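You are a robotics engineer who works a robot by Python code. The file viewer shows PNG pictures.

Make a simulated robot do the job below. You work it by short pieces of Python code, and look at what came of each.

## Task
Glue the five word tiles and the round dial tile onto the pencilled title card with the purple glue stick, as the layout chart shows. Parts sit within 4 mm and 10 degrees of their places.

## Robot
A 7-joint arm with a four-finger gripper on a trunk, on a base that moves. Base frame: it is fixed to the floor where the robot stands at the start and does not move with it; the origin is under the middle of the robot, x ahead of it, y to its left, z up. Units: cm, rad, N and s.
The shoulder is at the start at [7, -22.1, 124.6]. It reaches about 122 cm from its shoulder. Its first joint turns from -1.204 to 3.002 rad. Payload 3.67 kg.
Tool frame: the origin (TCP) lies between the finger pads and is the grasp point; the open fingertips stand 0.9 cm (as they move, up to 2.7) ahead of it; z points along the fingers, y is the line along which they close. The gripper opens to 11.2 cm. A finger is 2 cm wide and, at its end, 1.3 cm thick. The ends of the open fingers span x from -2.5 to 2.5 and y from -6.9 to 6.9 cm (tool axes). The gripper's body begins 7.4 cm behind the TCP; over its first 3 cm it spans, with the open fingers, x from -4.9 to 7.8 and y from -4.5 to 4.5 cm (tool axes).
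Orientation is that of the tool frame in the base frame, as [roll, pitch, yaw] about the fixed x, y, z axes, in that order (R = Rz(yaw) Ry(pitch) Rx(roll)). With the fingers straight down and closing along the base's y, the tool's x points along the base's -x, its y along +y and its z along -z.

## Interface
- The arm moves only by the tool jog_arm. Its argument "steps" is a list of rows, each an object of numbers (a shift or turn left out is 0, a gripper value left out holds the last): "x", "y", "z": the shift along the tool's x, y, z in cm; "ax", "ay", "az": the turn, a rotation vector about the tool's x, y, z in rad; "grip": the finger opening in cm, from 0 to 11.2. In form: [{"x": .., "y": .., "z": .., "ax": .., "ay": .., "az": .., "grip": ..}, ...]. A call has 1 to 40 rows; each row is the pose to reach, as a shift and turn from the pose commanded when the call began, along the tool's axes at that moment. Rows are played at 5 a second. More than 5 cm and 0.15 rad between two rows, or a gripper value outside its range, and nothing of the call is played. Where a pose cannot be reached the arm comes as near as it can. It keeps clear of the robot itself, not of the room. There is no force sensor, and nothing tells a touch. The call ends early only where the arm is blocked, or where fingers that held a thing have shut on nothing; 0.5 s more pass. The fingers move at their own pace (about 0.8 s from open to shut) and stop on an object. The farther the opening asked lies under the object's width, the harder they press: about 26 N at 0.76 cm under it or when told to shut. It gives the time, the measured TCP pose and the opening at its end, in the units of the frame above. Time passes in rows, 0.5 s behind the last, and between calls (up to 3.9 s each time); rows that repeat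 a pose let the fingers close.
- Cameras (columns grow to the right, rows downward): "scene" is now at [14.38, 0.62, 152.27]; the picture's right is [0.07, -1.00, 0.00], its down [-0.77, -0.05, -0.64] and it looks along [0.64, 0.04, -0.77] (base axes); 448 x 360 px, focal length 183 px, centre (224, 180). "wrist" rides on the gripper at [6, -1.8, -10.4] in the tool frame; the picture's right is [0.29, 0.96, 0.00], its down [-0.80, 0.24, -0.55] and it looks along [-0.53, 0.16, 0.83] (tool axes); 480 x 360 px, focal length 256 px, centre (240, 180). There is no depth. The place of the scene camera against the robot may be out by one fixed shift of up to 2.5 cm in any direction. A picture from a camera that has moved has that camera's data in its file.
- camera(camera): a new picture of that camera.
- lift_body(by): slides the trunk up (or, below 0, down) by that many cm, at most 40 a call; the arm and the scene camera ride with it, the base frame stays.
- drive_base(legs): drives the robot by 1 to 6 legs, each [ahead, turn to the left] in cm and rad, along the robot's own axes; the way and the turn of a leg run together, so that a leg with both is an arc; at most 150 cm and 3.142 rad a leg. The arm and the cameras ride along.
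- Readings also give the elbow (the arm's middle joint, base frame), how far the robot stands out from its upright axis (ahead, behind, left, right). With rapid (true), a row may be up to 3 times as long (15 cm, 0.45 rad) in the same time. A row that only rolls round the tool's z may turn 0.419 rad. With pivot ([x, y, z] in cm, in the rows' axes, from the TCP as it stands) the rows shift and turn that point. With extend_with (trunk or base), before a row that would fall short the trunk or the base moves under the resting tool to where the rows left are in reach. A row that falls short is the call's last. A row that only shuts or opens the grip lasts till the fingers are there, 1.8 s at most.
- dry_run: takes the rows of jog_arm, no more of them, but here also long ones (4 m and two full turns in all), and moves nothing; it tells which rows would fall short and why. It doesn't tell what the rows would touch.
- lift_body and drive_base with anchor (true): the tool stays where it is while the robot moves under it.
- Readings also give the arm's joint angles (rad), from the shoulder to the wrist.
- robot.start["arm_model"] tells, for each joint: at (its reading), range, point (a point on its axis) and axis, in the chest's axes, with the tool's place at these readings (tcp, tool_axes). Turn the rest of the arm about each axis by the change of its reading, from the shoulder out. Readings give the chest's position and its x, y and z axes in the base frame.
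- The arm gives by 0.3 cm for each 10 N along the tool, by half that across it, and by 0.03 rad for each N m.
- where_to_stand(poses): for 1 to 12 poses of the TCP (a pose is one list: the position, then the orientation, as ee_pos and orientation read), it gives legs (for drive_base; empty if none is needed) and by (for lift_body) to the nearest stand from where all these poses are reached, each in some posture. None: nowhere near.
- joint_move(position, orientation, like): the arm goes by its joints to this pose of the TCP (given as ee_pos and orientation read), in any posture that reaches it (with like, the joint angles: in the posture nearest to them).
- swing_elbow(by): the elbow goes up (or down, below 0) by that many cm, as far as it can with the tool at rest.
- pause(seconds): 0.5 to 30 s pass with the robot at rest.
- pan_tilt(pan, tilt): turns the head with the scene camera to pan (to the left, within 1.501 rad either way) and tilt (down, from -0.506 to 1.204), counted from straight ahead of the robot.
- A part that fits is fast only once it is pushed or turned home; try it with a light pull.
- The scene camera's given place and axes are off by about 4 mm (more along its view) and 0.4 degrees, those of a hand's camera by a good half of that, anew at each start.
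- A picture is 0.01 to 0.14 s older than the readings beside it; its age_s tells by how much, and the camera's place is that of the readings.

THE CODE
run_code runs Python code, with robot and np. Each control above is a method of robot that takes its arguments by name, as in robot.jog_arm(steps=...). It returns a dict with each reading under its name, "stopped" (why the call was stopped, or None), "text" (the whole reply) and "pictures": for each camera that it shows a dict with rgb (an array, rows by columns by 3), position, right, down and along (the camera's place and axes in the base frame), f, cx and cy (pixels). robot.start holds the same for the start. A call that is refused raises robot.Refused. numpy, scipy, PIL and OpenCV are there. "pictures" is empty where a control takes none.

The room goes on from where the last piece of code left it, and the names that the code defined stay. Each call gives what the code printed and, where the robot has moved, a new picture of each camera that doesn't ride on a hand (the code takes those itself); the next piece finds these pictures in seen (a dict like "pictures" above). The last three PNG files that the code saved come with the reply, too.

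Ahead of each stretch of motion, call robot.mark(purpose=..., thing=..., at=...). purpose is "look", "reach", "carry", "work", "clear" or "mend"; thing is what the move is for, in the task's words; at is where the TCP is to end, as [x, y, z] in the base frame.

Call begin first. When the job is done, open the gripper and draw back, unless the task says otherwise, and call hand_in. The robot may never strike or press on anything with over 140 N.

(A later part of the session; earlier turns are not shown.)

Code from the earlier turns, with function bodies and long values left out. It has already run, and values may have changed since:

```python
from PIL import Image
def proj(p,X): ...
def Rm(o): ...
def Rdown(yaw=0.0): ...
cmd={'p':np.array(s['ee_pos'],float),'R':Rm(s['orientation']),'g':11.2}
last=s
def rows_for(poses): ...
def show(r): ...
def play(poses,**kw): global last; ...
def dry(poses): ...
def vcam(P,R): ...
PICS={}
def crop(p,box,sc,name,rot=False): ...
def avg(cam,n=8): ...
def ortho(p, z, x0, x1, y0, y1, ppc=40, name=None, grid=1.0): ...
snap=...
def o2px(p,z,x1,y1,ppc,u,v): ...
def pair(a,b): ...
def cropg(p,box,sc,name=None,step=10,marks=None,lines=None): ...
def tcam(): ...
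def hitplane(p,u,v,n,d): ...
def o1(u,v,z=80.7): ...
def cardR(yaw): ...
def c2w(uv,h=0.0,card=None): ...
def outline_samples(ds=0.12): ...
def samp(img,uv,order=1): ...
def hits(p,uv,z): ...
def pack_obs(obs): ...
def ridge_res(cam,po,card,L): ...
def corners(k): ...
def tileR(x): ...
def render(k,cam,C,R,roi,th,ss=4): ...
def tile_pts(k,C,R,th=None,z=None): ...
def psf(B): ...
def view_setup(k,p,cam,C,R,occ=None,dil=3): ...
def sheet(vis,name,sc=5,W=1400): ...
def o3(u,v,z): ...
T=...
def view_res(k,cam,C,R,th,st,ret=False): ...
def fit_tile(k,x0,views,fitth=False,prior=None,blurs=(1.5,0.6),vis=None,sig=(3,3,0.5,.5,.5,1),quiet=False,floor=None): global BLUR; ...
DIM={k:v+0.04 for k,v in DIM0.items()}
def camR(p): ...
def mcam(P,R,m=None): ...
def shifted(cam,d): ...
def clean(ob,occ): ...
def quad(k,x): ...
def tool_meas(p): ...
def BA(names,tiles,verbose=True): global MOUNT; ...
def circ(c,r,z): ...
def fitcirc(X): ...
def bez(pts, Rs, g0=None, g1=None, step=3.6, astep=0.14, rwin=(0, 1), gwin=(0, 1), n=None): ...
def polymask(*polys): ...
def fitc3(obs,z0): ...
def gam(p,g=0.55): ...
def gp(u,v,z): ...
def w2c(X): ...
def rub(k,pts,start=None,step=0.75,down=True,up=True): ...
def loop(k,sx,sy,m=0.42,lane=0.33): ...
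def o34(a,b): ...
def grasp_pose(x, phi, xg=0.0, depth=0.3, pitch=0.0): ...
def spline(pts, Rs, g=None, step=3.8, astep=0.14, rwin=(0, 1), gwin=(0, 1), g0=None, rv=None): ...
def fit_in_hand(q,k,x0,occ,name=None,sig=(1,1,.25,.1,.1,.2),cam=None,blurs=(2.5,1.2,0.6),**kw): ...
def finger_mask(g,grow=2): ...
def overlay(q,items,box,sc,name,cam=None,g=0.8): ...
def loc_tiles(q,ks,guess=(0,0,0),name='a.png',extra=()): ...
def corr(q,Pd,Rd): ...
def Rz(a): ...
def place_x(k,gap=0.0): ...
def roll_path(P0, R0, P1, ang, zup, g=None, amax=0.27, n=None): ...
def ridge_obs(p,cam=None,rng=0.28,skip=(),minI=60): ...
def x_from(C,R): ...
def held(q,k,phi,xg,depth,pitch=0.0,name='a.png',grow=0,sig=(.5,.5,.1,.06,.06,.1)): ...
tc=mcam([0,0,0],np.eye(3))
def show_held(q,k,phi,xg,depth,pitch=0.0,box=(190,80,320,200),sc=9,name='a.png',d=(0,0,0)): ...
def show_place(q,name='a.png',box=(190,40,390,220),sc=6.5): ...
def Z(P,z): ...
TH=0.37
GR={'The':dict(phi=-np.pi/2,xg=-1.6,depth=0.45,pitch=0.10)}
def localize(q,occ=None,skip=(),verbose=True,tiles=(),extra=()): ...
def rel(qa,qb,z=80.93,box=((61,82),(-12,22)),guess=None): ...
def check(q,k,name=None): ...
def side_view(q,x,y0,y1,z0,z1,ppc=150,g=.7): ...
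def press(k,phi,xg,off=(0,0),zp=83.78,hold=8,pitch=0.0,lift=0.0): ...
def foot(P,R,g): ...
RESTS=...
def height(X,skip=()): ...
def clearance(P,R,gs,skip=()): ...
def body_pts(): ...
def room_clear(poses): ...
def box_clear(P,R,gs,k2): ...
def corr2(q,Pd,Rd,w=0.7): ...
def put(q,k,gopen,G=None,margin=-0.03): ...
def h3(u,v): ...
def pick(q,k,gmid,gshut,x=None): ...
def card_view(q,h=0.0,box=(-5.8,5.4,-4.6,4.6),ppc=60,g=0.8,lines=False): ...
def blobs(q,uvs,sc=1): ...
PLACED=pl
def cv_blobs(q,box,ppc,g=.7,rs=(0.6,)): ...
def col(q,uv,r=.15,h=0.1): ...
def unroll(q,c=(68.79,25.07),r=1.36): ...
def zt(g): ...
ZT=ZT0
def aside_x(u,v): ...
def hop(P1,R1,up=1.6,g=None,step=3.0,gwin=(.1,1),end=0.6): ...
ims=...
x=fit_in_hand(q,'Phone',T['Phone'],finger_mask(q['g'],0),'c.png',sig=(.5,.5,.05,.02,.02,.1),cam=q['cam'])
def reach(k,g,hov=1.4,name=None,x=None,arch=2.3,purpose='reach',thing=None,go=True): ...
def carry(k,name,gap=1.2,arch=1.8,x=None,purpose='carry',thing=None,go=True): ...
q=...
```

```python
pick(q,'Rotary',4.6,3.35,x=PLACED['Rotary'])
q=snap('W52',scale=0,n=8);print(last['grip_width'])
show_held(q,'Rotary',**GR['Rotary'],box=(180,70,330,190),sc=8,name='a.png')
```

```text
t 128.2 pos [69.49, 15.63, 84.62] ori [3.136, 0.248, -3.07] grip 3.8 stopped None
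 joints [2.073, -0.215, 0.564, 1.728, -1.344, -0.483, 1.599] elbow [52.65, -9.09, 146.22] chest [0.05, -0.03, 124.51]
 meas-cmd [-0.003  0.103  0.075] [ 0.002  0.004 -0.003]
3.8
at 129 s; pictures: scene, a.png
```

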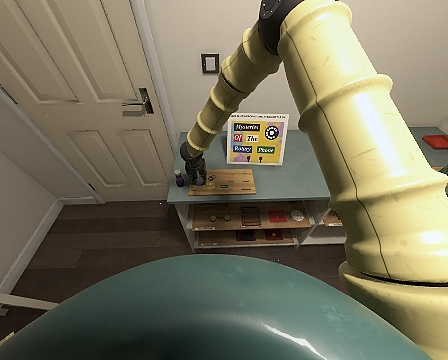

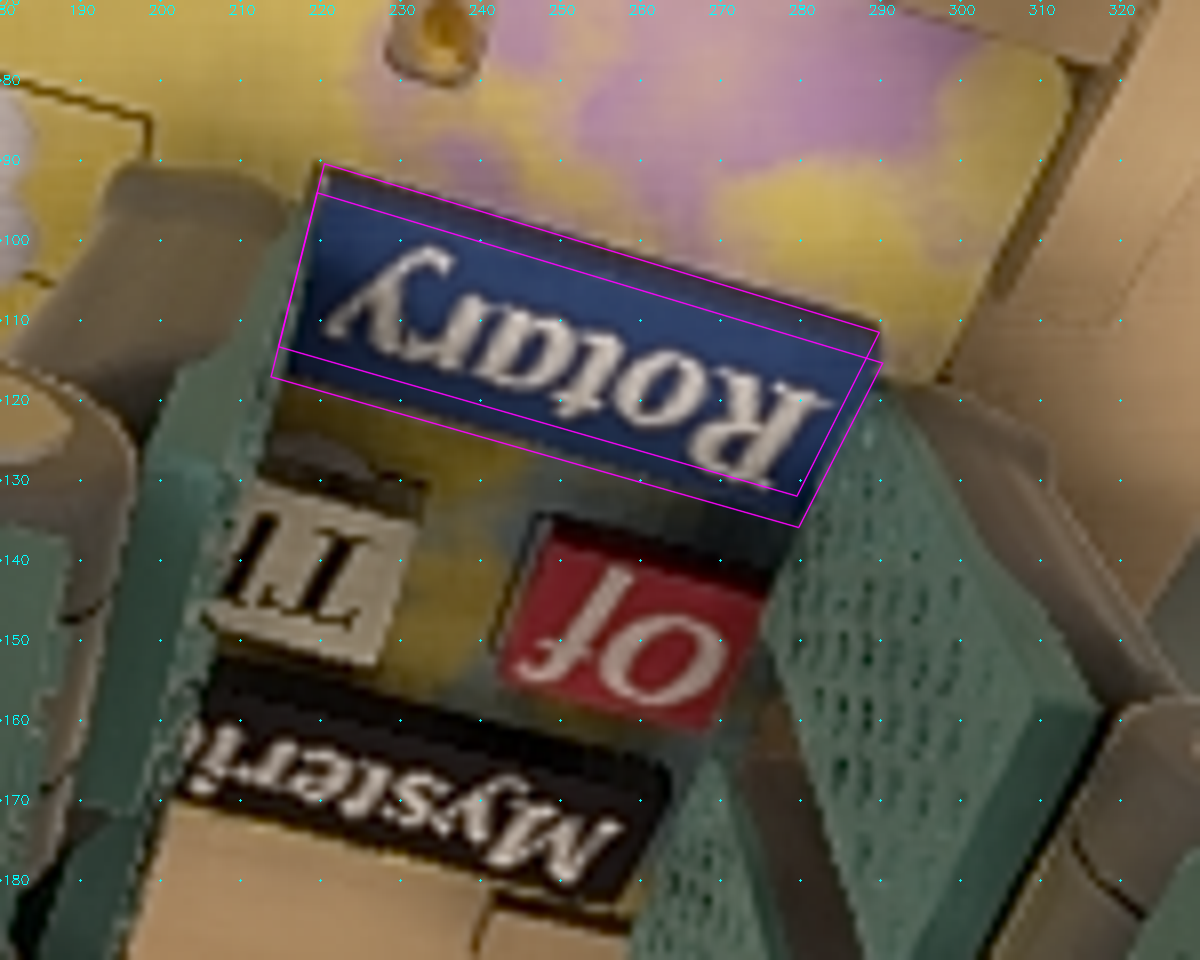

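```python
XA=aside_x(9.6,2.0);Pa,Ra=grasp_pose(XA,**GR['Rotary'])
print(clearance(Pa,Ra,(4.6,3.8),('Rotary',)))
robot.mark(purpose='mend',thing='lay the loose word tile Rotary beside the card',at=Pa.tolist())
play([(cmd['p']+[0,0,.5],cmd['R'],None)])
q=snap('W53',scale=0,n=8)
ims=[np.array(Image.fromarray(gam(PICS[n],.7)['rgb'][:220,80:360]).resize((840,660),Image.LANCZOS)) for n in ['W52','W53']]
Image.fromarray(np.hstack(ims)).save('a.png')
```

```text
{'rest': 0.21, 'board': 0.0}
t 129.3 pos [69.61, 15.6, 85.2] ori [3.136, 0.248, -3.07] grip 3.8 stopped None
 joints [2.08, -0.211, 0.569, 1.73, -1.337, -0.487, 1.592] elbow [52.41, -9.36, 146.79] chest [0.04, -0.04, 124.51]
 meas-cmd [0.117 0.073 0.155] [ 0.002  0.004 -0.003]
at 129 s; pictures: scene, a.png
```

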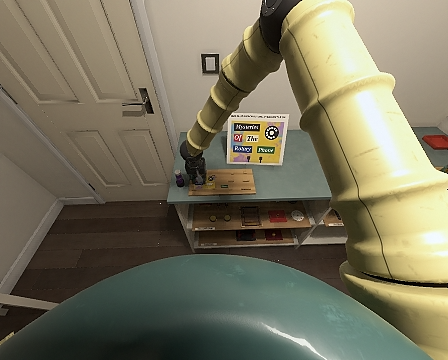

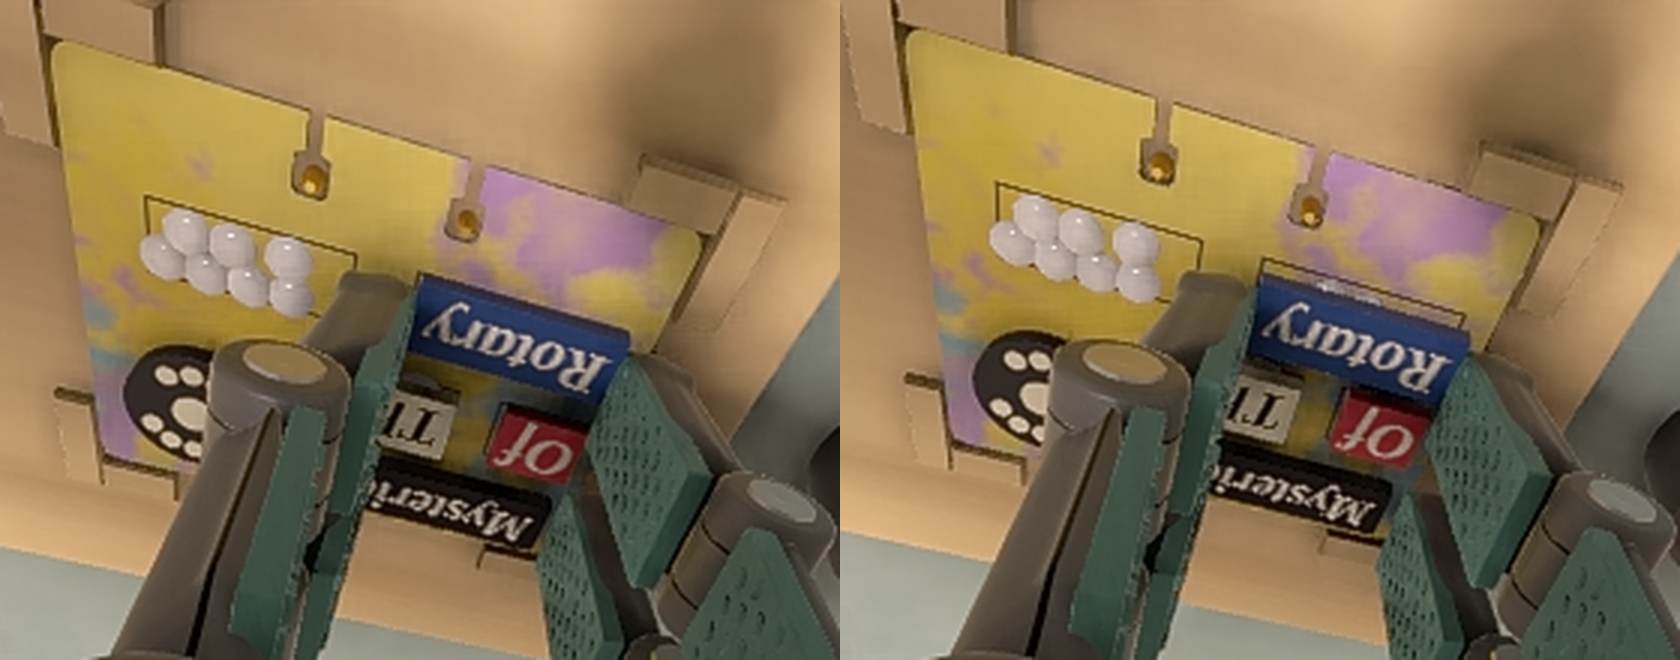

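```python
P0=cmd['p'].copy();R0=cmd['R'];Pa2=Pa+[0,0,.03]
sp=spline([P0,P0+[.1,-.3,1.0],(P0+Pa2)/2+[0,0,2.2],Pa2+[-.1,.3,1.3],Pa2+[0,0,.35]],[R0,Ra],step=3.2)
ps=sp+[(Pa2,Ra,None),(Pa2,Ra,None),(Pa2,Ra,4.6)]
print(len(ps),room_clear(ps),[min(clearance(P,R,(3.8,),('Rotary',)).values()) for P,R,_ in ps]);dry(ps)
play(ps);PLACED.pop('Rotary');T['Rotary']=np.r_[XA,TH]
q=snap('W54',scale=2.4,n=8)
def drag_pose(u,v,depth,pitch=-0.45):
    _,R=grasp_pose(place_x('Of'),-np.pi/2,0,0,pitch);return c2w([u,v],TH-depth)-R@[2.5,0,2.75],R
uO,vO=w2c(PLACED['Of'][:3])[:2];print(uO,vO)
```

```text
9 {'chart': 10.5, 'stick': 5.0, 'board': 4.8} [1.81, 2.24, 2.45, 1.9, 1.56, 0.38, 0.03, 0.03, 0.03]
every row is in reach
t 131.4 pos [73.98, 3.58, 84.45] ori [3.142, 0.249, -3.066] grip 4.68 stopped None
 joints [2.072, -0.047, 0.469, 1.77, -1.398, -0.431, 1.478] elbow [53.65, -17.76, 146.63] chest [0.04, -0.04, 124.47]
 meas-cmd [ 0.141 -0.028  0.004] [-0.     0.001  0.001]
-3.9025537366113916 0.6894992874036359
at 131 s; pictures: scene, W54.png
```

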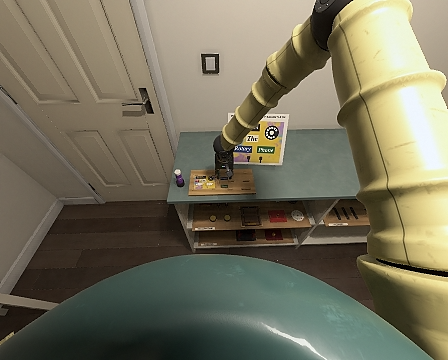

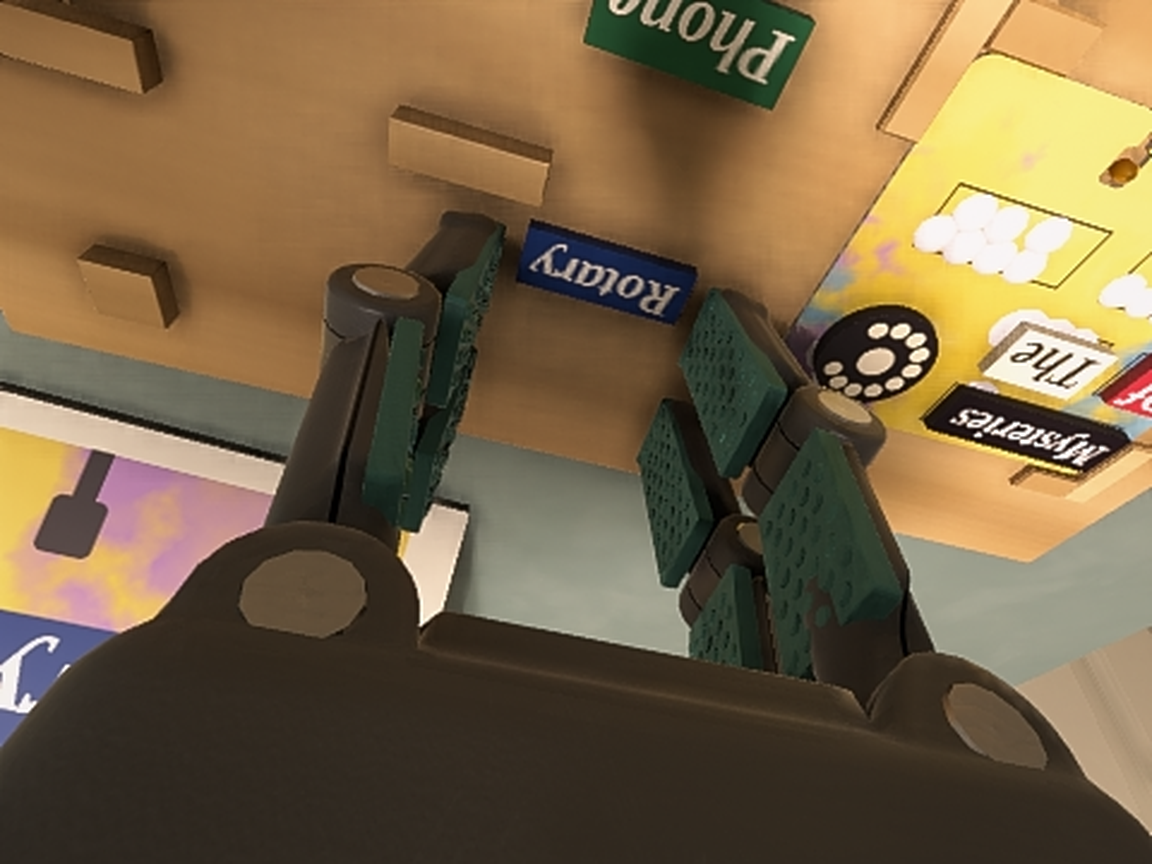

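```python
Ph,Rh=drag_pose(uO,1.85,-0.6)
pv=np.array([2.5,0,2.75]);R0=cmd['R'];ps=[(cmd['p']+[0,0,.9],R0,None)];t0=ps[0][0]+R0@pv;t1=Ph+Rh@pv
sp=spline([t0,t0+[0,.3,.9],Z((t0+t1)/2,83.6),t1+[0,-.3,.8],t1],[R0,Rh],g=0.2,gwin=(.1,1),step=3.3)
ps+=[(P-R@pv,R,g) for P,R,g in sp]
Pe,Re=drag_pose(uO,0.15,.25)
print(len(ps),room_clear(ps+[(Pe,Re)]),[min(clearance(P,R,(0,2,4.6)).values()) for P,R,_ in ps]);d=dry(ps+[(Pe,Re,None)])
assert 'every row' in d['text'] and room_clear(ps+[(Pe,Re)])['stick']>1.5
robot.mark(purpose='mend',thing='slide the loose word tile Of out from between its neighbours',at=Pe.tolist())
play(ps);q=snap('W55',scale=2.8,n=12)
localize(q,tiles=('Of','Dial'))
show_place(q,'a.png',box=(100,0,360,200),sc=5)
```

```text
7 {'chart': 11.0, 'stick': 2.4, 'board': 4.4} [0.56, 1.7, 1.93, 2.01, 1.88, 1.57, 0.45]
every row is in reach
t 133.2 pos [72.57, 17.09, 85.49] ori [-3.14, 0.449, -3.063] grip 0.0 stopped None
 joints [2.037, -0.197, 0.614, 1.73, -1.791, -0.599, 1.969] elbow [53.68, -9.79, 144.56] chest [0.11, -0.08, 124.48]
 meas-cmd [ 0.038  0.04  -0.032] [-0.002  0.001  0.003]
n 60 true [72.522 17.134 85.425] true-cmd [-0.01   0.084 -0.097] [-0.002 -0.    -0.004] sd [0.018 0.016 0.027] med 0.2
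at 133 s; pictures: scene, W55.png, a.png
```

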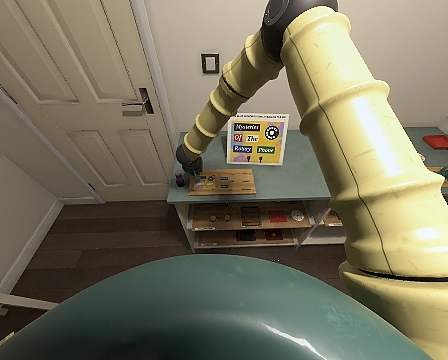

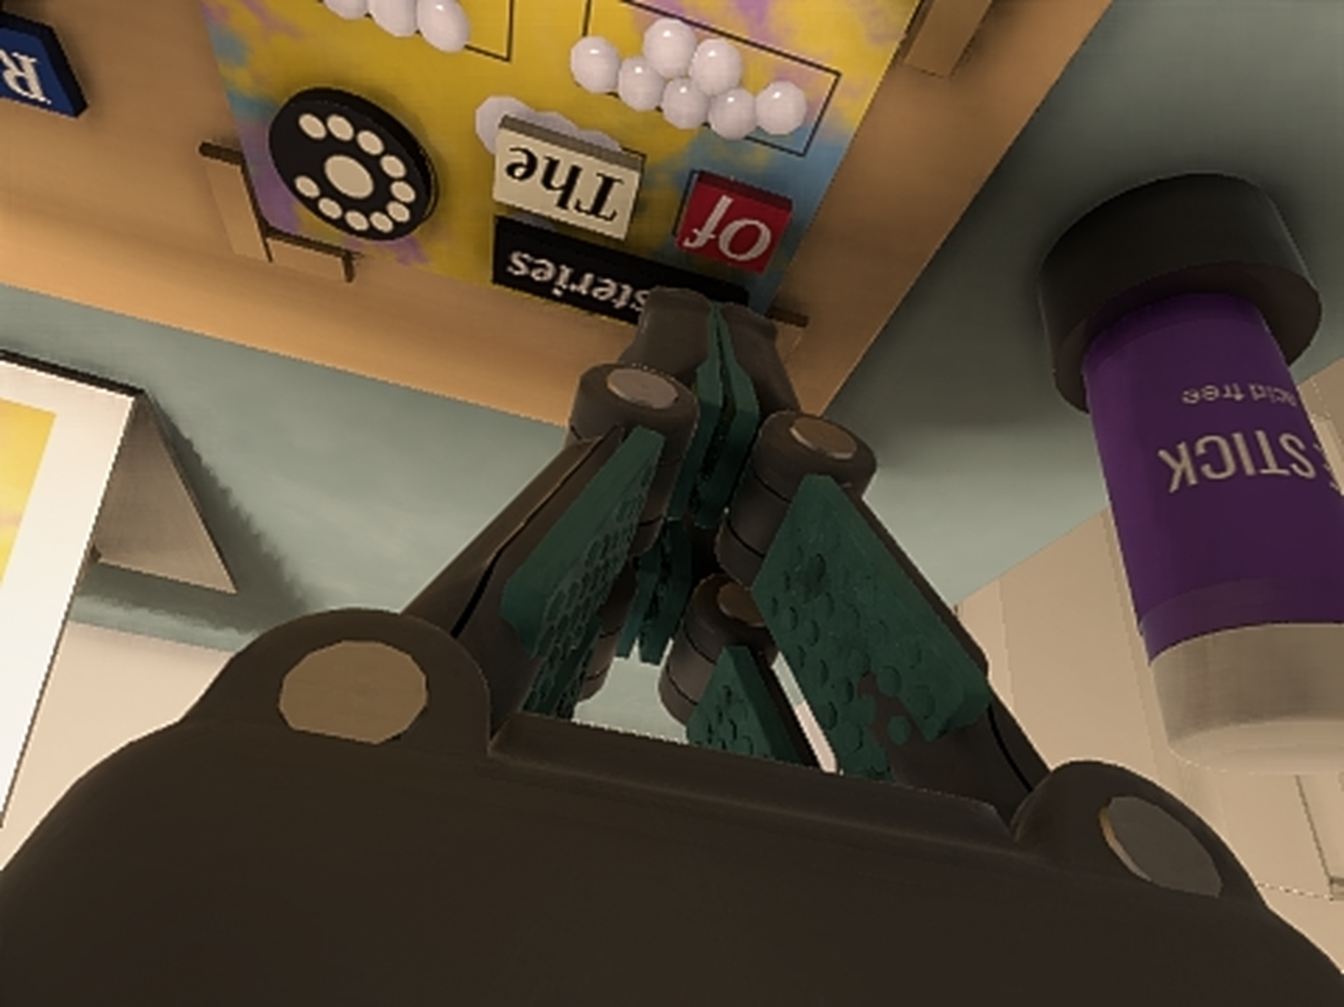

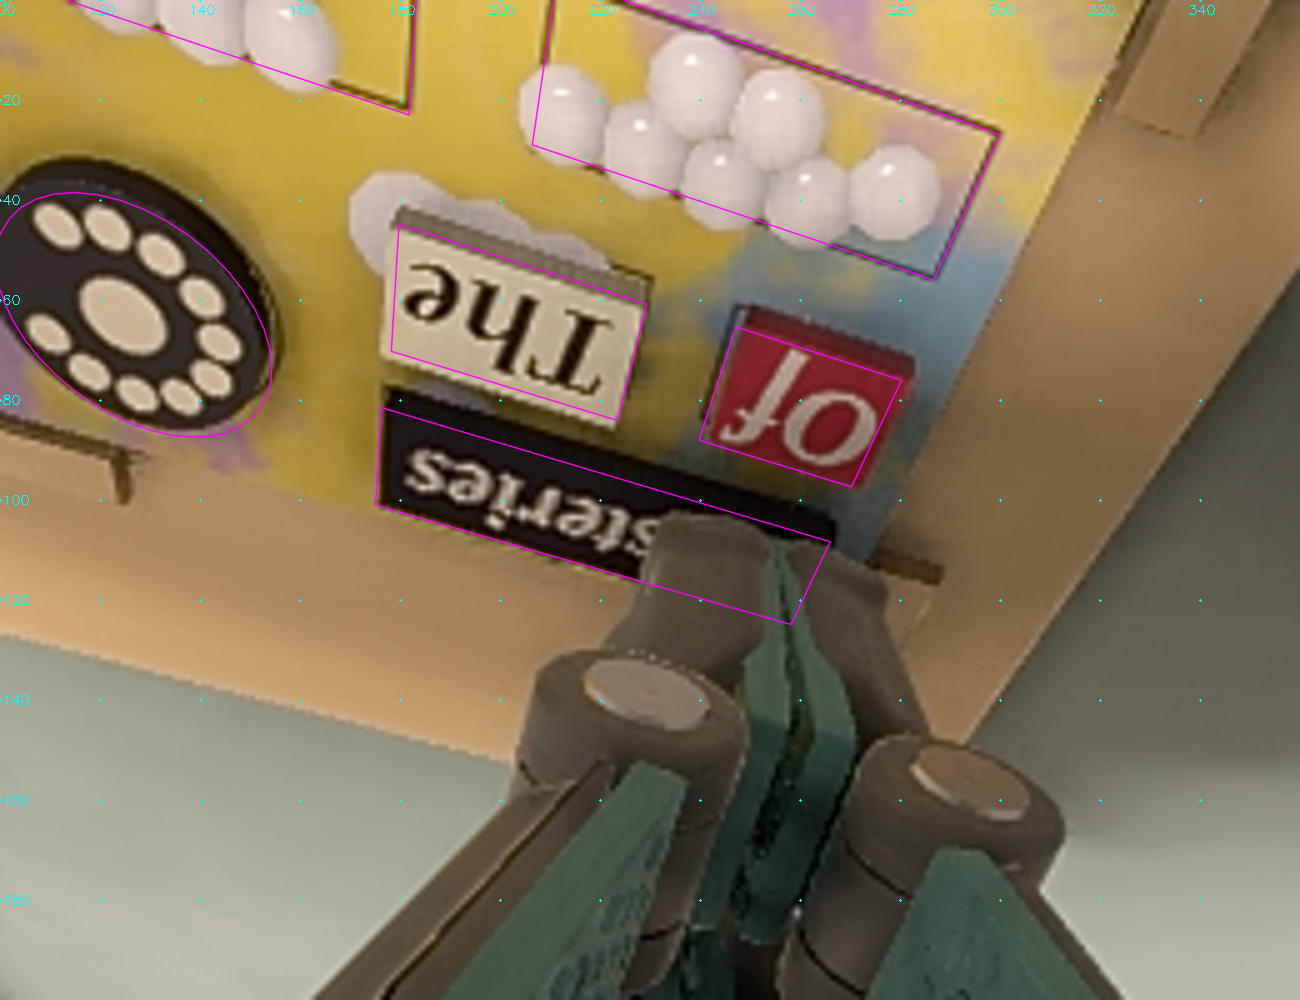

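```python
cropg(gam(q,.55),(215,85,295,145),14,'a.png',step=10,lines=[proj(tc,np.array([[2.5,-1.2,2.75],[2.5,1.2,2.75],[2.5,1.2,2.25],[2.5,-1.2,2.25]]))])
print(proj(tc,np.array([[2.5,-.6,2.75],[2.4,-.6,2.75],[2.5,-.6,2.65]])))
P,R=q['tool'];print(w2c(P+R@[2.5,0,2.75]))
check(q,'Of');
p=PICS['W46'];cropg(gam(p,.55),(90,60,200,170),9,'b.png',step=10)
p=PICS['W54'];cropg(gam(p,.55),(255,105,345,205),10,'c.png',step=10)
```

```text
[[243.852 103.121]
 [243.291 104.945]
 [243.875 103.701]]
[-3.985  1.846  0.873]
Of off (u,v) cm [-0.09 -0.02] turn deg -0.6
at 133 s; pictures: a.png, b.png, c.png
```

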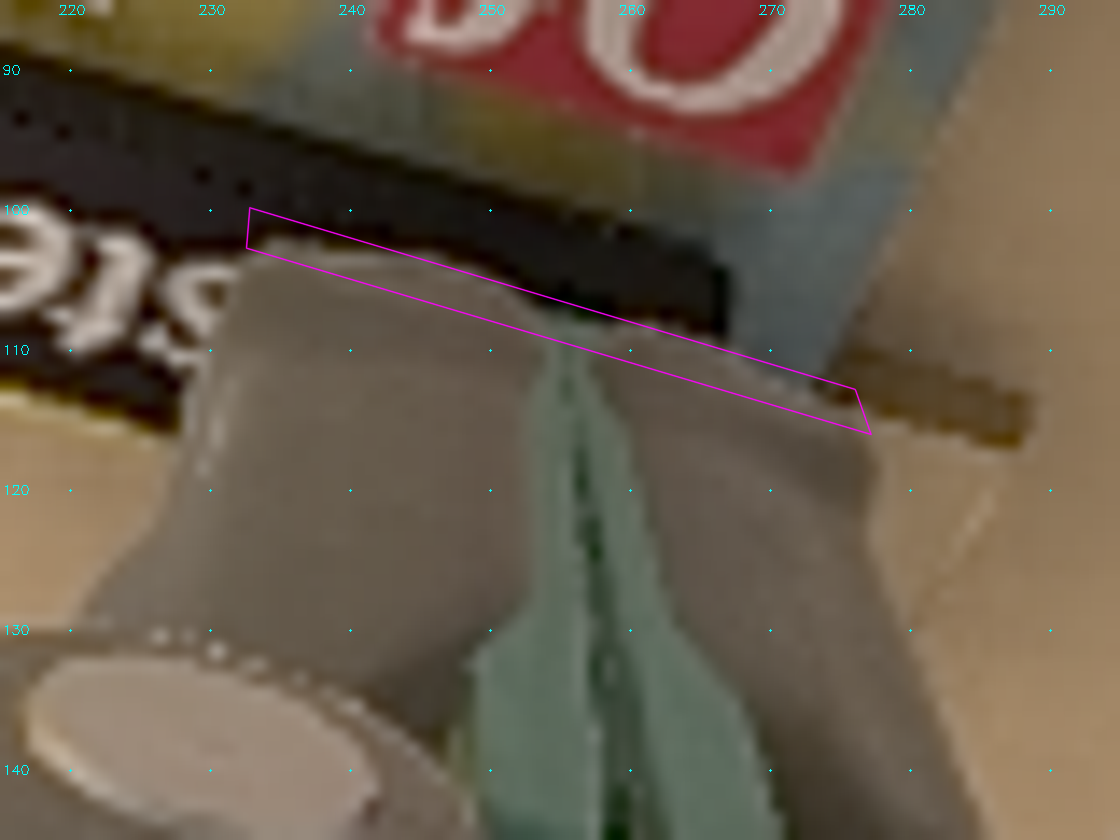

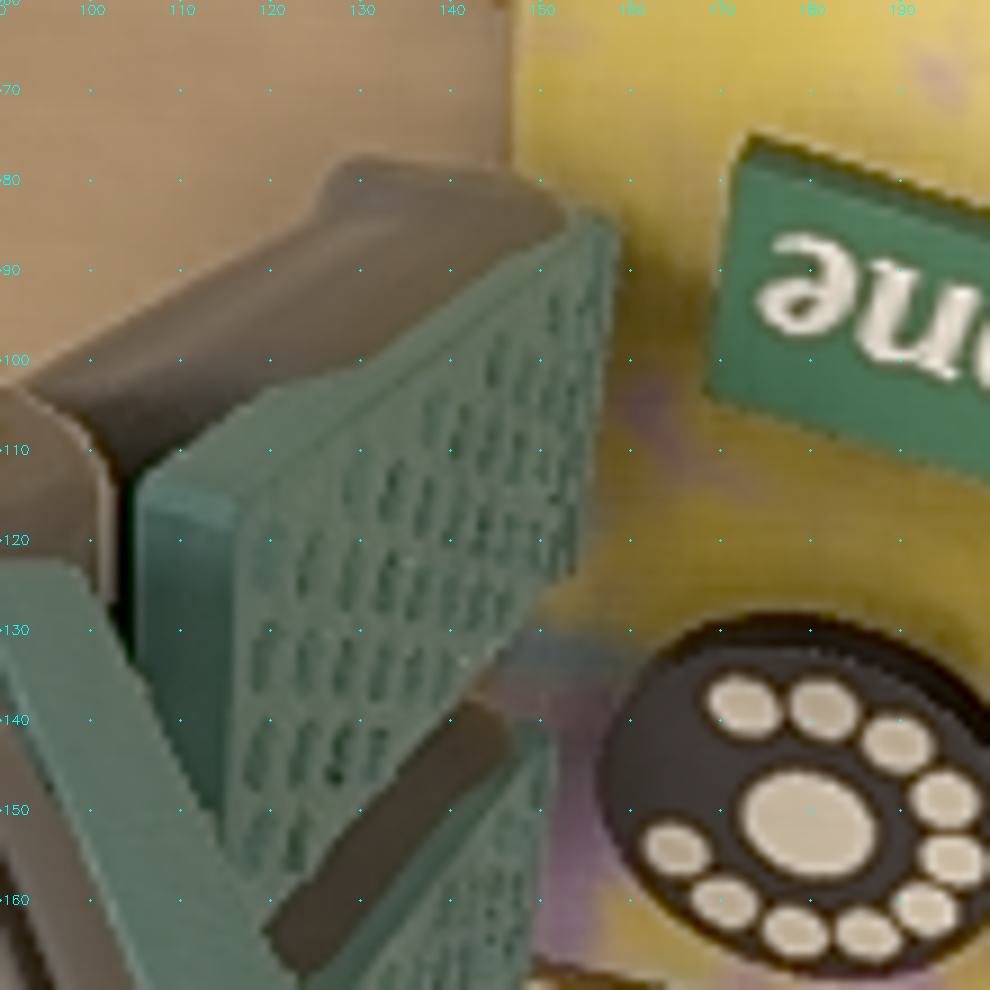

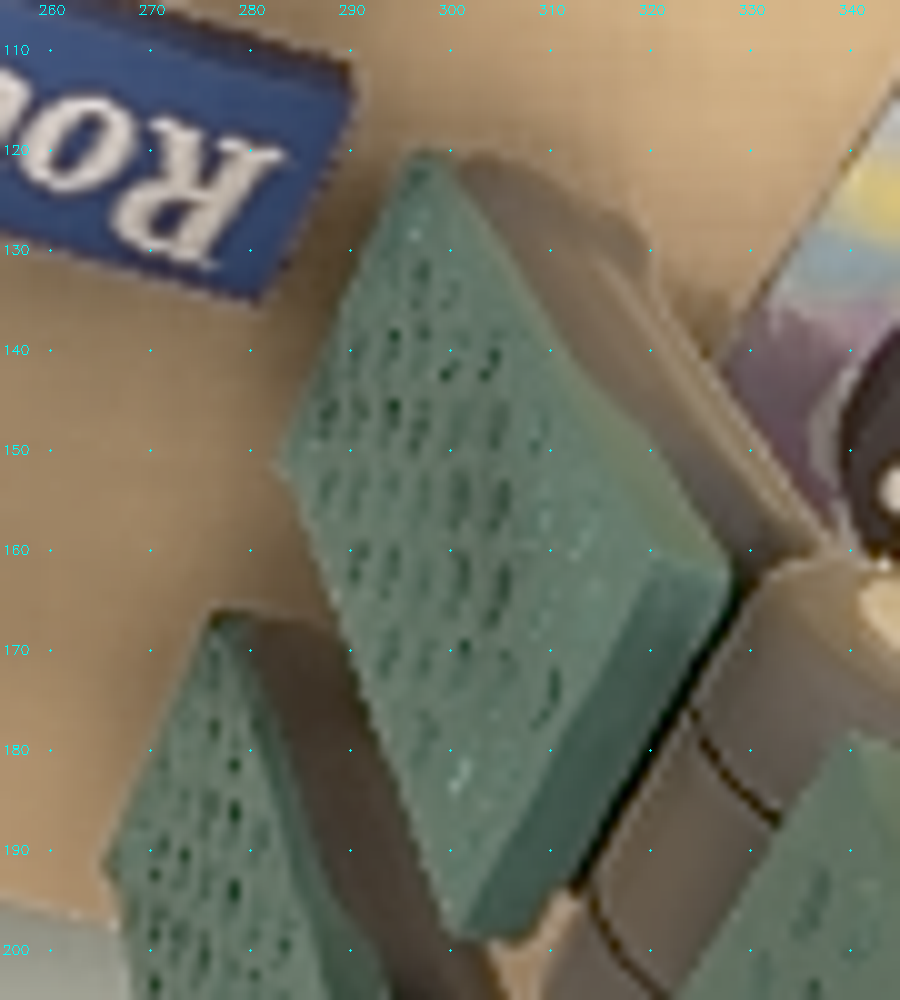

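```python
qh=q
def dp(v,d): P,R=corr2(qh,*drag_pose(uO,v,d),w=.6);return (P,R,None)
play([dp(1.8,-.2),dp(1.68,.12),dp(1.52,.25),dp(1.3,.27),dp(1.1,.27)])
q=snap('W56',scale=0,n=12);q['contact']=True
localize(q,tiles=('The','Dial'));P,R=q['tool'];print(w2c(P+R@[2.5,0,2.75]))
show_place(q,'a.png',box=(120,0,340,160),sc=6)
```

```text
t 134.6 pos [71.76, 16.85, 84.69] ori [-3.141, 0.451, -3.063] grip 0.0 stopped None
 joints [2.032, -0.201, 0.611, 1.742, -1.822, -0.597, 2.005] elbow [53.42, -9.5, 144.49] chest [0.01, -0.07, 124.49]
 meas-cmd [-0.03  -0.094 -0.021] [-0.001 -0.001  0.001]
n 86 true [71.8   17.039 84.571] true-cmd [ 0.01   0.096 -0.14 ] [-0.002  0.    -0.005] sd [0.019 0.013 0.027] med 0.37
[-3.945  1.118  0.019]
at 135 s; pictures: scene, a.png
```

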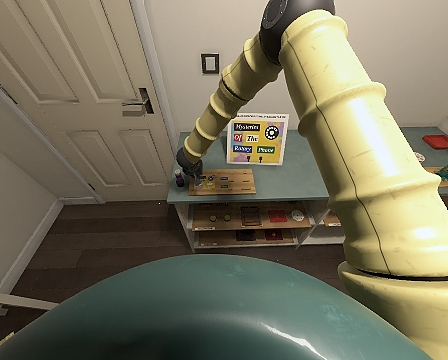

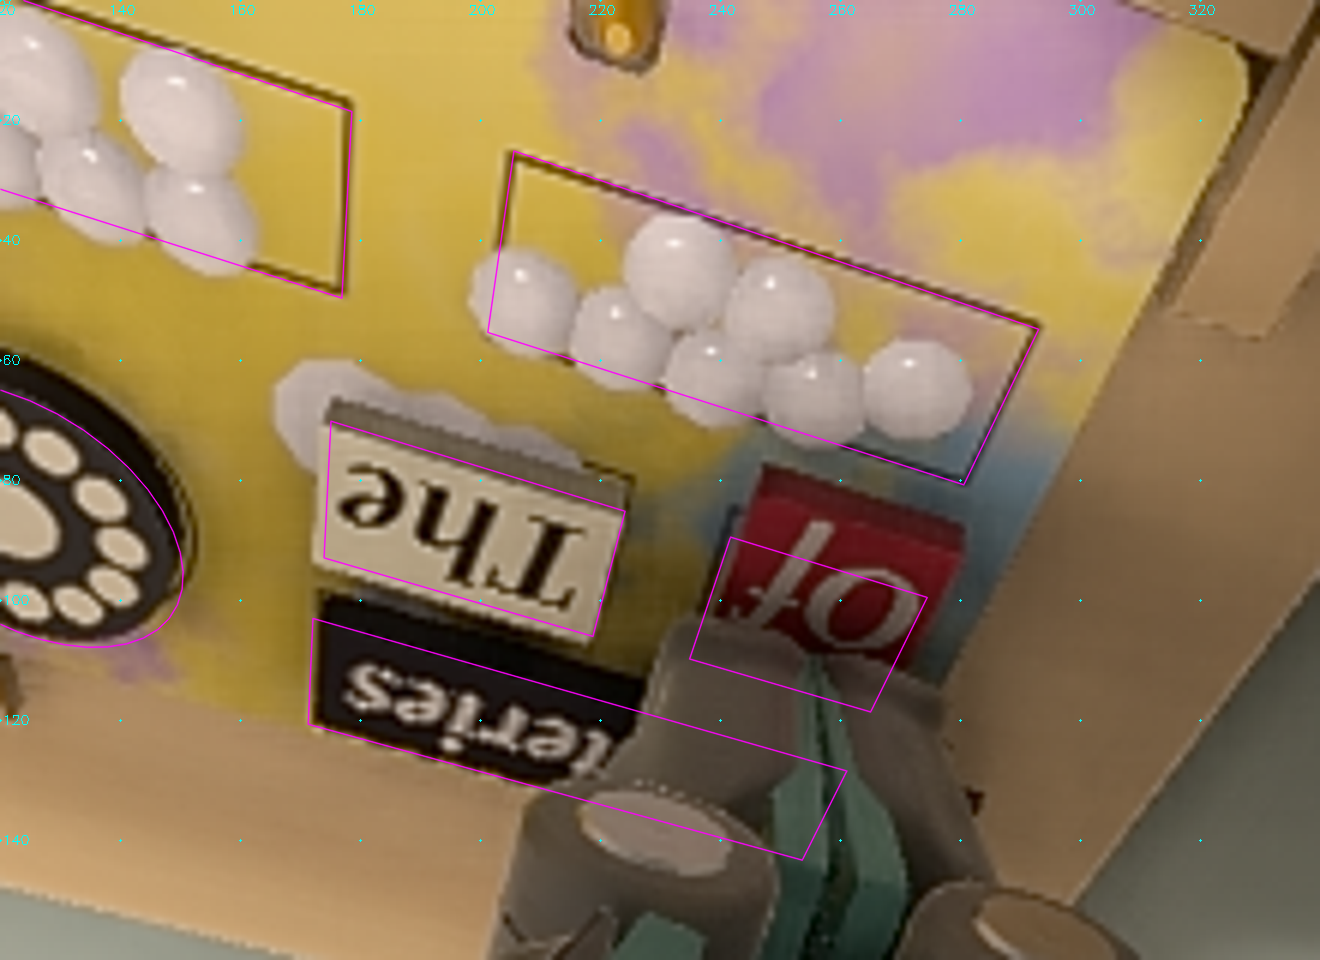

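```python
GR['Of']=dict(phi=-np.pi/2,xg=2.0,depth=0.17,pitch=-0.40)
x=place_x('Of');x[:3]=c2w([uO-.03,-0.70],TH);PLACED.pop('Of');T['Of']=np.r_[x,TH]
Pg,Rg=grasp_pose(x,**GR['Of']);print(clearance(Pg,Rg,(2.5,1.7),('Of',)))
Ph=Pg-Rg[:,2]*.85
a=dp(0.25,-.45)
ps=[dp(.8,.23),dp(.45,.22),dp(.15,.22),a,((a[0]+Ph)/2+[0,0,.1],Rg,2.6),(Ph,Rg,2.6)]
print([p[0] for p in ps],room_clear(ps));play(ps)
q=snap('W57',scale=2.8,n=12)
localize(q,tiles=('The','Dial','Mysteries'),skip=('Of',))
x=fit_in_hand(q,'Of',T['Of'],finger_mask(q['g'],0),'a.png',sig=(.4,.4,.01,.01,.01,.2),cam=q['cam']);print(w2c(x[:3]))
```

```text
{'bracket': 1.37, 'The': 0.21, 'board': 0.05, 'card': -0.03, 'Mysteries': 1.01}
[array([71.491, 16.921, 84.751]), array([71.142, 16.895, 84.761]), array([70.843, 16.873, 84.761]), array([70.942, 16.88 , 85.431]), array([70.117, 16.859, 85.554]), array([69.292, 16.838, 85.477])] {'chart': 16.4, 'stick': 2.7, 'board': 4.4}
t 136.3 pos [69.31, 16.88, 85.62] ori [3.141, 0.403, -3.063] grip 2.63 stopped None
 joints [2.058, -0.194, 0.628, 1.787, -1.759, -0.592, 1.974] elbow [53.29, -10.17, 145.58] chest [0.01, -0.06, 124.49]
 meas-cmd [0.018 0.042 0.143] [ 0.001 -0.003  0.004]
n 96 true [69.339 16.992 85.375] true-cmd [ 0.047  0.154 -0.101] [-0.001 -0.001 -0.002] sd [0.022 0.016 0.03 ] med 0.4
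Of C [69.078 16.797 81.357] tilt [-0.2  0.2] yaw 3.0 th 0.364 rms 9.88 sd [0.011 0.006 0.01 ] [0.5 0.5 0.8] bottom z [80.99 80.99 81.   80.99]
[-3.908 -0.558  0.369]
at 136 s; pictures: scene, W57.png, a.png
```

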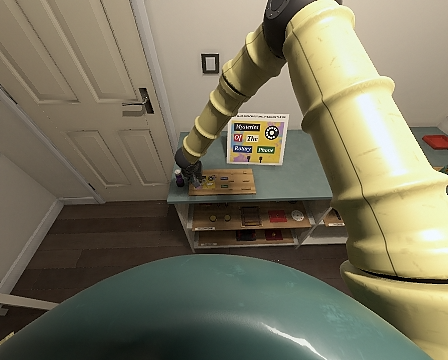

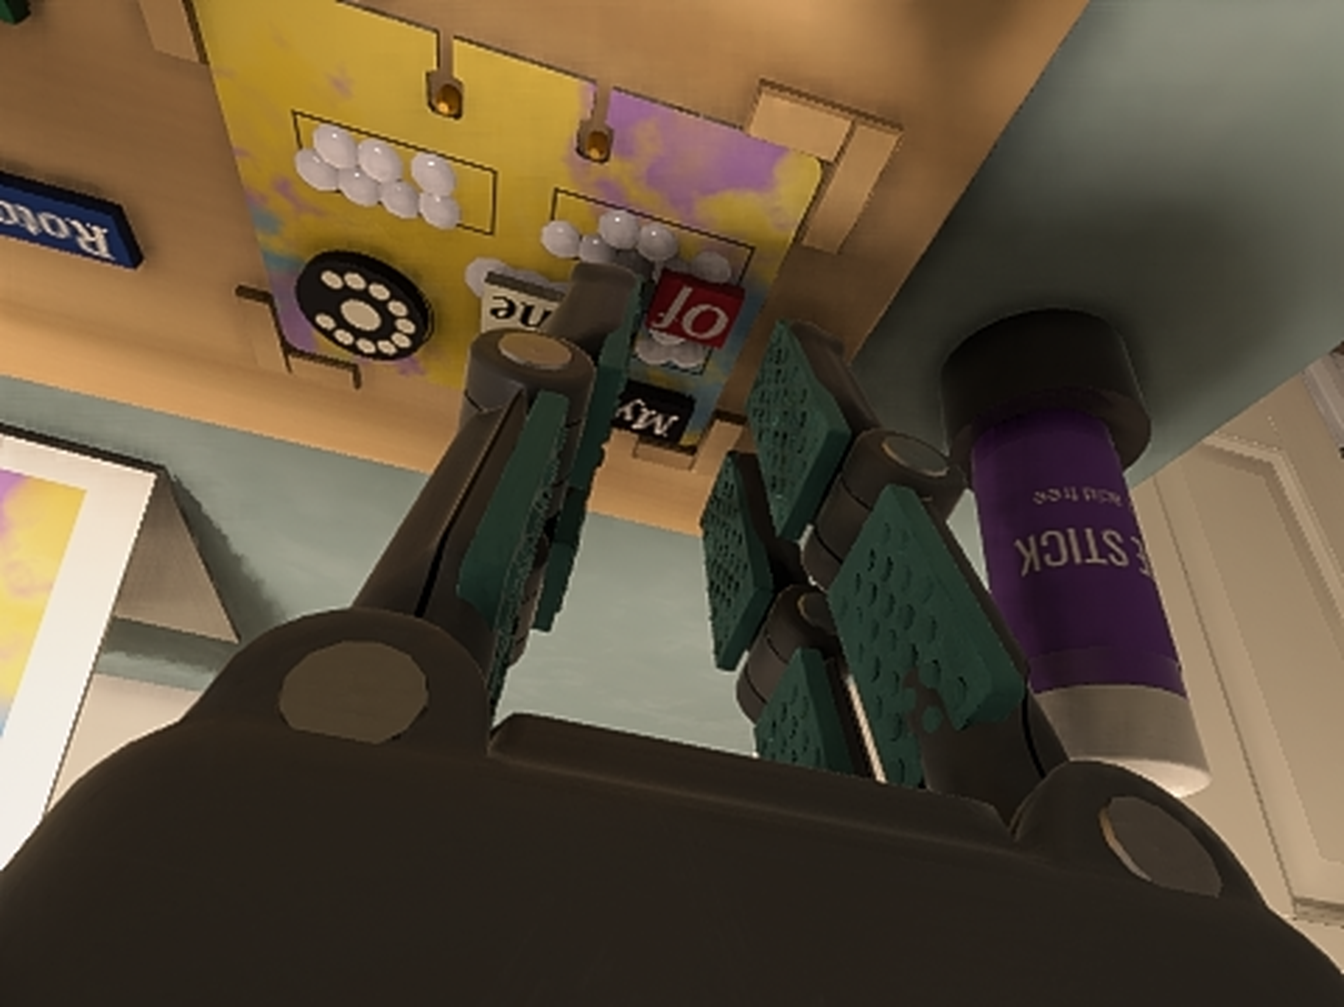

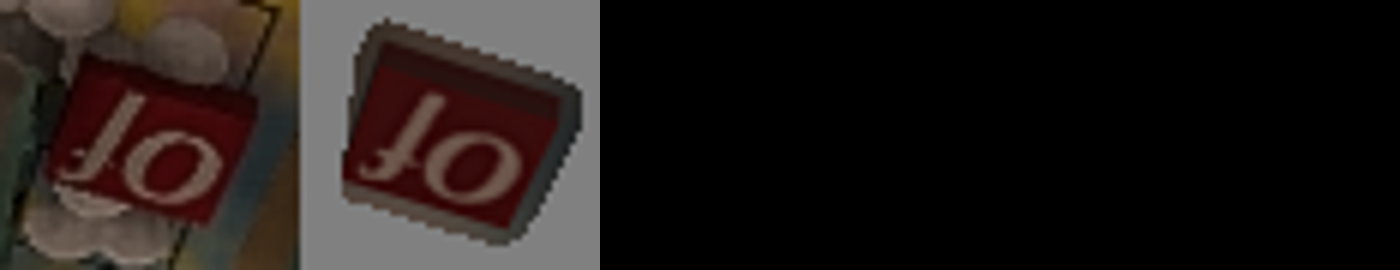

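```python
x[3:5]=0;x[5]=np.radians(3.6);T['Of']=x.copy();GR['Of']['depth']=0.16
print(clearance(*grasp_pose(x,**GR['Of']),(2.6,1.7),('Of',)))
robot.mark(purpose='mend',thing='lift the loose word tile Of off for fresh glue',at=grasp_pose(x,**GR['Of'])[0].tolist())
def pick(q,k,gshut,x=None,w=.85):
    Pg,Rg=corr2(q,*grasp_pose(T[k] if x is None else x,**GR[k]),w=w);d=Pg-cmd['p'];ax=Rg[:,2]*(d@Rg[:,2])
    play([(cmd['p']+(d-ax)+ax*.35,Rg,None),(Pg-ax*.2,Rg,None),(Pg,Rg,None),(Pg,Rg,gshut),(Pg,Rg,gshut)])
pick(q,'Of',1.25)
q=snap('W58',scale=0,n=8);print(last['grip_width'])
show_held(q,'Of',**GR['Of'],box=(190,70,320,180),sc=8,name='a.png')
```

```text
{'bracket': 1.38, 'The': 0.14, 'board': 0.06, 'card': -0.02, 'Mysteries': 1.02}
t 137.9 pos [69.73, 16.69, 84.82] ori [3.139, 0.403, -3.073] grip 1.72 stopped None
 joints [2.046, -0.195, 0.62, 1.772, -1.758, -0.588, 1.972] elbow [53.38, -10.08, 144.96] chest [-0.0, -0.07, 124.49]
 meas-cmd [ 0.003 -0.02   0.031] [ 0.002 -0.003  0.005]
1.72
at 138 s; pictures: scene, a.png
```

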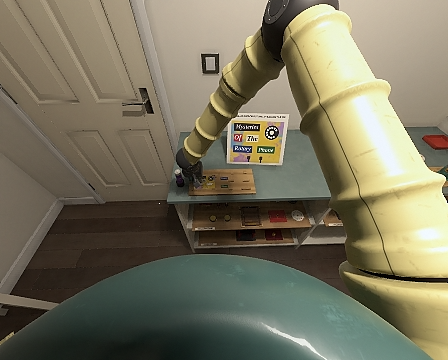

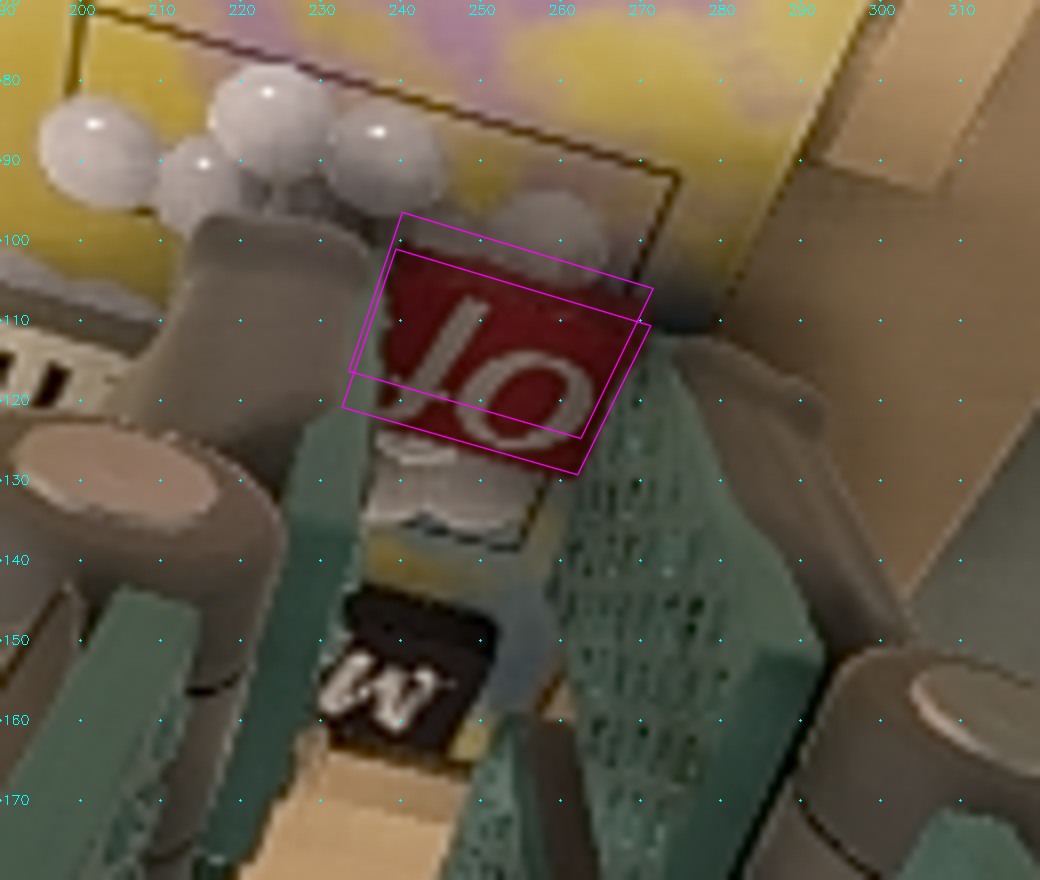

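```python
q['contact']=True;localize(q,tiles=('Dial',),skip=('Of',))
x=fit_in_hand(q,'Of',T['Of'],finger_mask(q['g'],0),'a.png',sig=(.4,.4,.2,.3,.3,.2),cam=q['cam']);print(w2c(x[:3]))
cropg(gam(q,.45),(225,85,285,140),16,'b.png',step=10)
```

```text
n 95 true [69.752 16.819 84.66 ] true-cmd [ 0.025  0.109 -0.129] [ 0.001 -0.002 -0.001] sd [0.031 0.013 0.041] med 0.37
Of C [69.223 16.814 81.268] tilt [-0.7  0.8] yaw 3.8 th 0.366 rms 6.75 sd [0.128 0.038 0.151] [2.4 1.9 1.9] bottom z [80.88 80.9  80.92 80.9 ]
[-3.914 -0.413  0.28 ]
at 138 s; pictures: a.png, b.png
```

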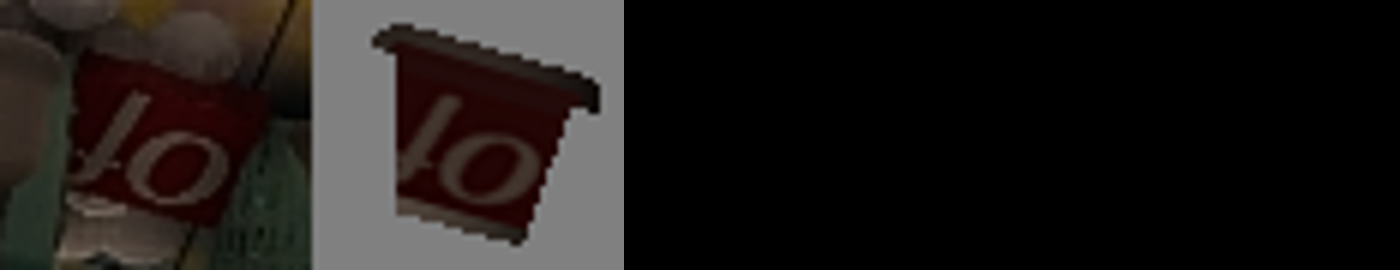

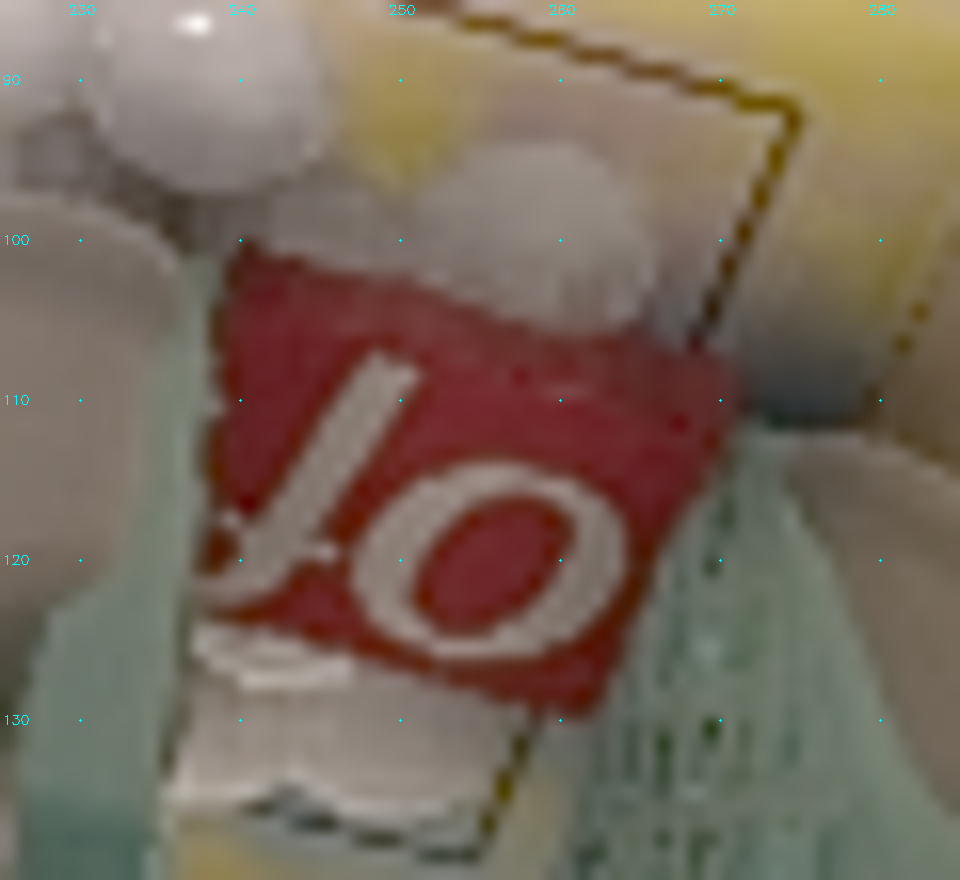

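```python
XA=aside_x(8.4,-0.5);Pa,Ra=grasp_pose(XA,**GR['Of']);Pa=Pa+[0,0,.1]
print(clearance(Pa,Ra,(2.5,1.7),('Of',)))
P0=cmd['p']+[0,0,.6];R0=cmd['R']
sp=spline([P0,P0+[0,-.3,.9],(P0+Pa)/2+[0,0,2.0],Pa+[0,.3,1.3],Pa+[0,0,.35]],[R0,Ra],step=3.2)
ps=[(P0,R0,None)]+sp+[(Pa,Ra,None),(Pa,Ra,None),(Pa,Ra,2.5)]
print(len(ps),room_clear(ps),[min(clearance(P,R,(1.7,),('Of',)).values()) for P,R,_ in ps]);d=dry(ps);assert 'every row' in d['text']
robot.mark(purpose='mend',thing='lay the loose word tile Of beside the card',at=Pa.tolist())
play(ps);T['Of']=np.r_[XA,TH]
q=snap('W59',scale=2.8,n=12)
for i in range(3,17): p=PICS['W%d'%i];print(i,p['cmdp'],p['g'])
```

```text
{'bracket': 1.32, 'Rotary': 0.89, 'board': 0.07}
10 {'chart': 13.8, 'stick': 3.1, 'board': 4.6} [0.66, 1.82, 2.22, 2.33, 2.13, 1.56, 0.42, 0.07, 0.07, 0.07]
every row is in reach
t 144.6 pos [70.66, 4.49, 84.83] ori [-3.137, 0.401, -3.063] grip 2.46 stopped None
 joints [2.073, -0.026, 0.522, 1.908, -1.965, -0.532, 2.03] elbow [54.06, -18.75, 146.98] chest [0.01, -0.01, 124.64]
 meas-cmd [-0.082 -0.089  0.111] [-0.004 -0.001  0.002]
3 [69.5 -1.  95. ] 11.2
4 [72.5  6.  89.5] 11.2
5 [68.8 25.2 93.5] 5.51
6 [68.78 25.03 86.3 ] 2.55
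7 [68.78 25.03 90.5 ] 2.55
8 [72.5   17.203 88.   ] 2.55
9 [72.427 17.023 86.68 ] 2.55
10 [72.696 13.433 86.86 ] 2.55
11 [71.734 11.074 87.65 ] 2.55
12 [68.78 25.03 88.8 ] 2.55
13 [68.79  24.695 86.28 ] 2.55
14 [76.237  3.052 85.239] 2.95
15 [75.998  2.776 83.987] 1.47
16 [72.538 15.308 84.709] 1.39
at 145 s; pictures: scene, W59.png
```

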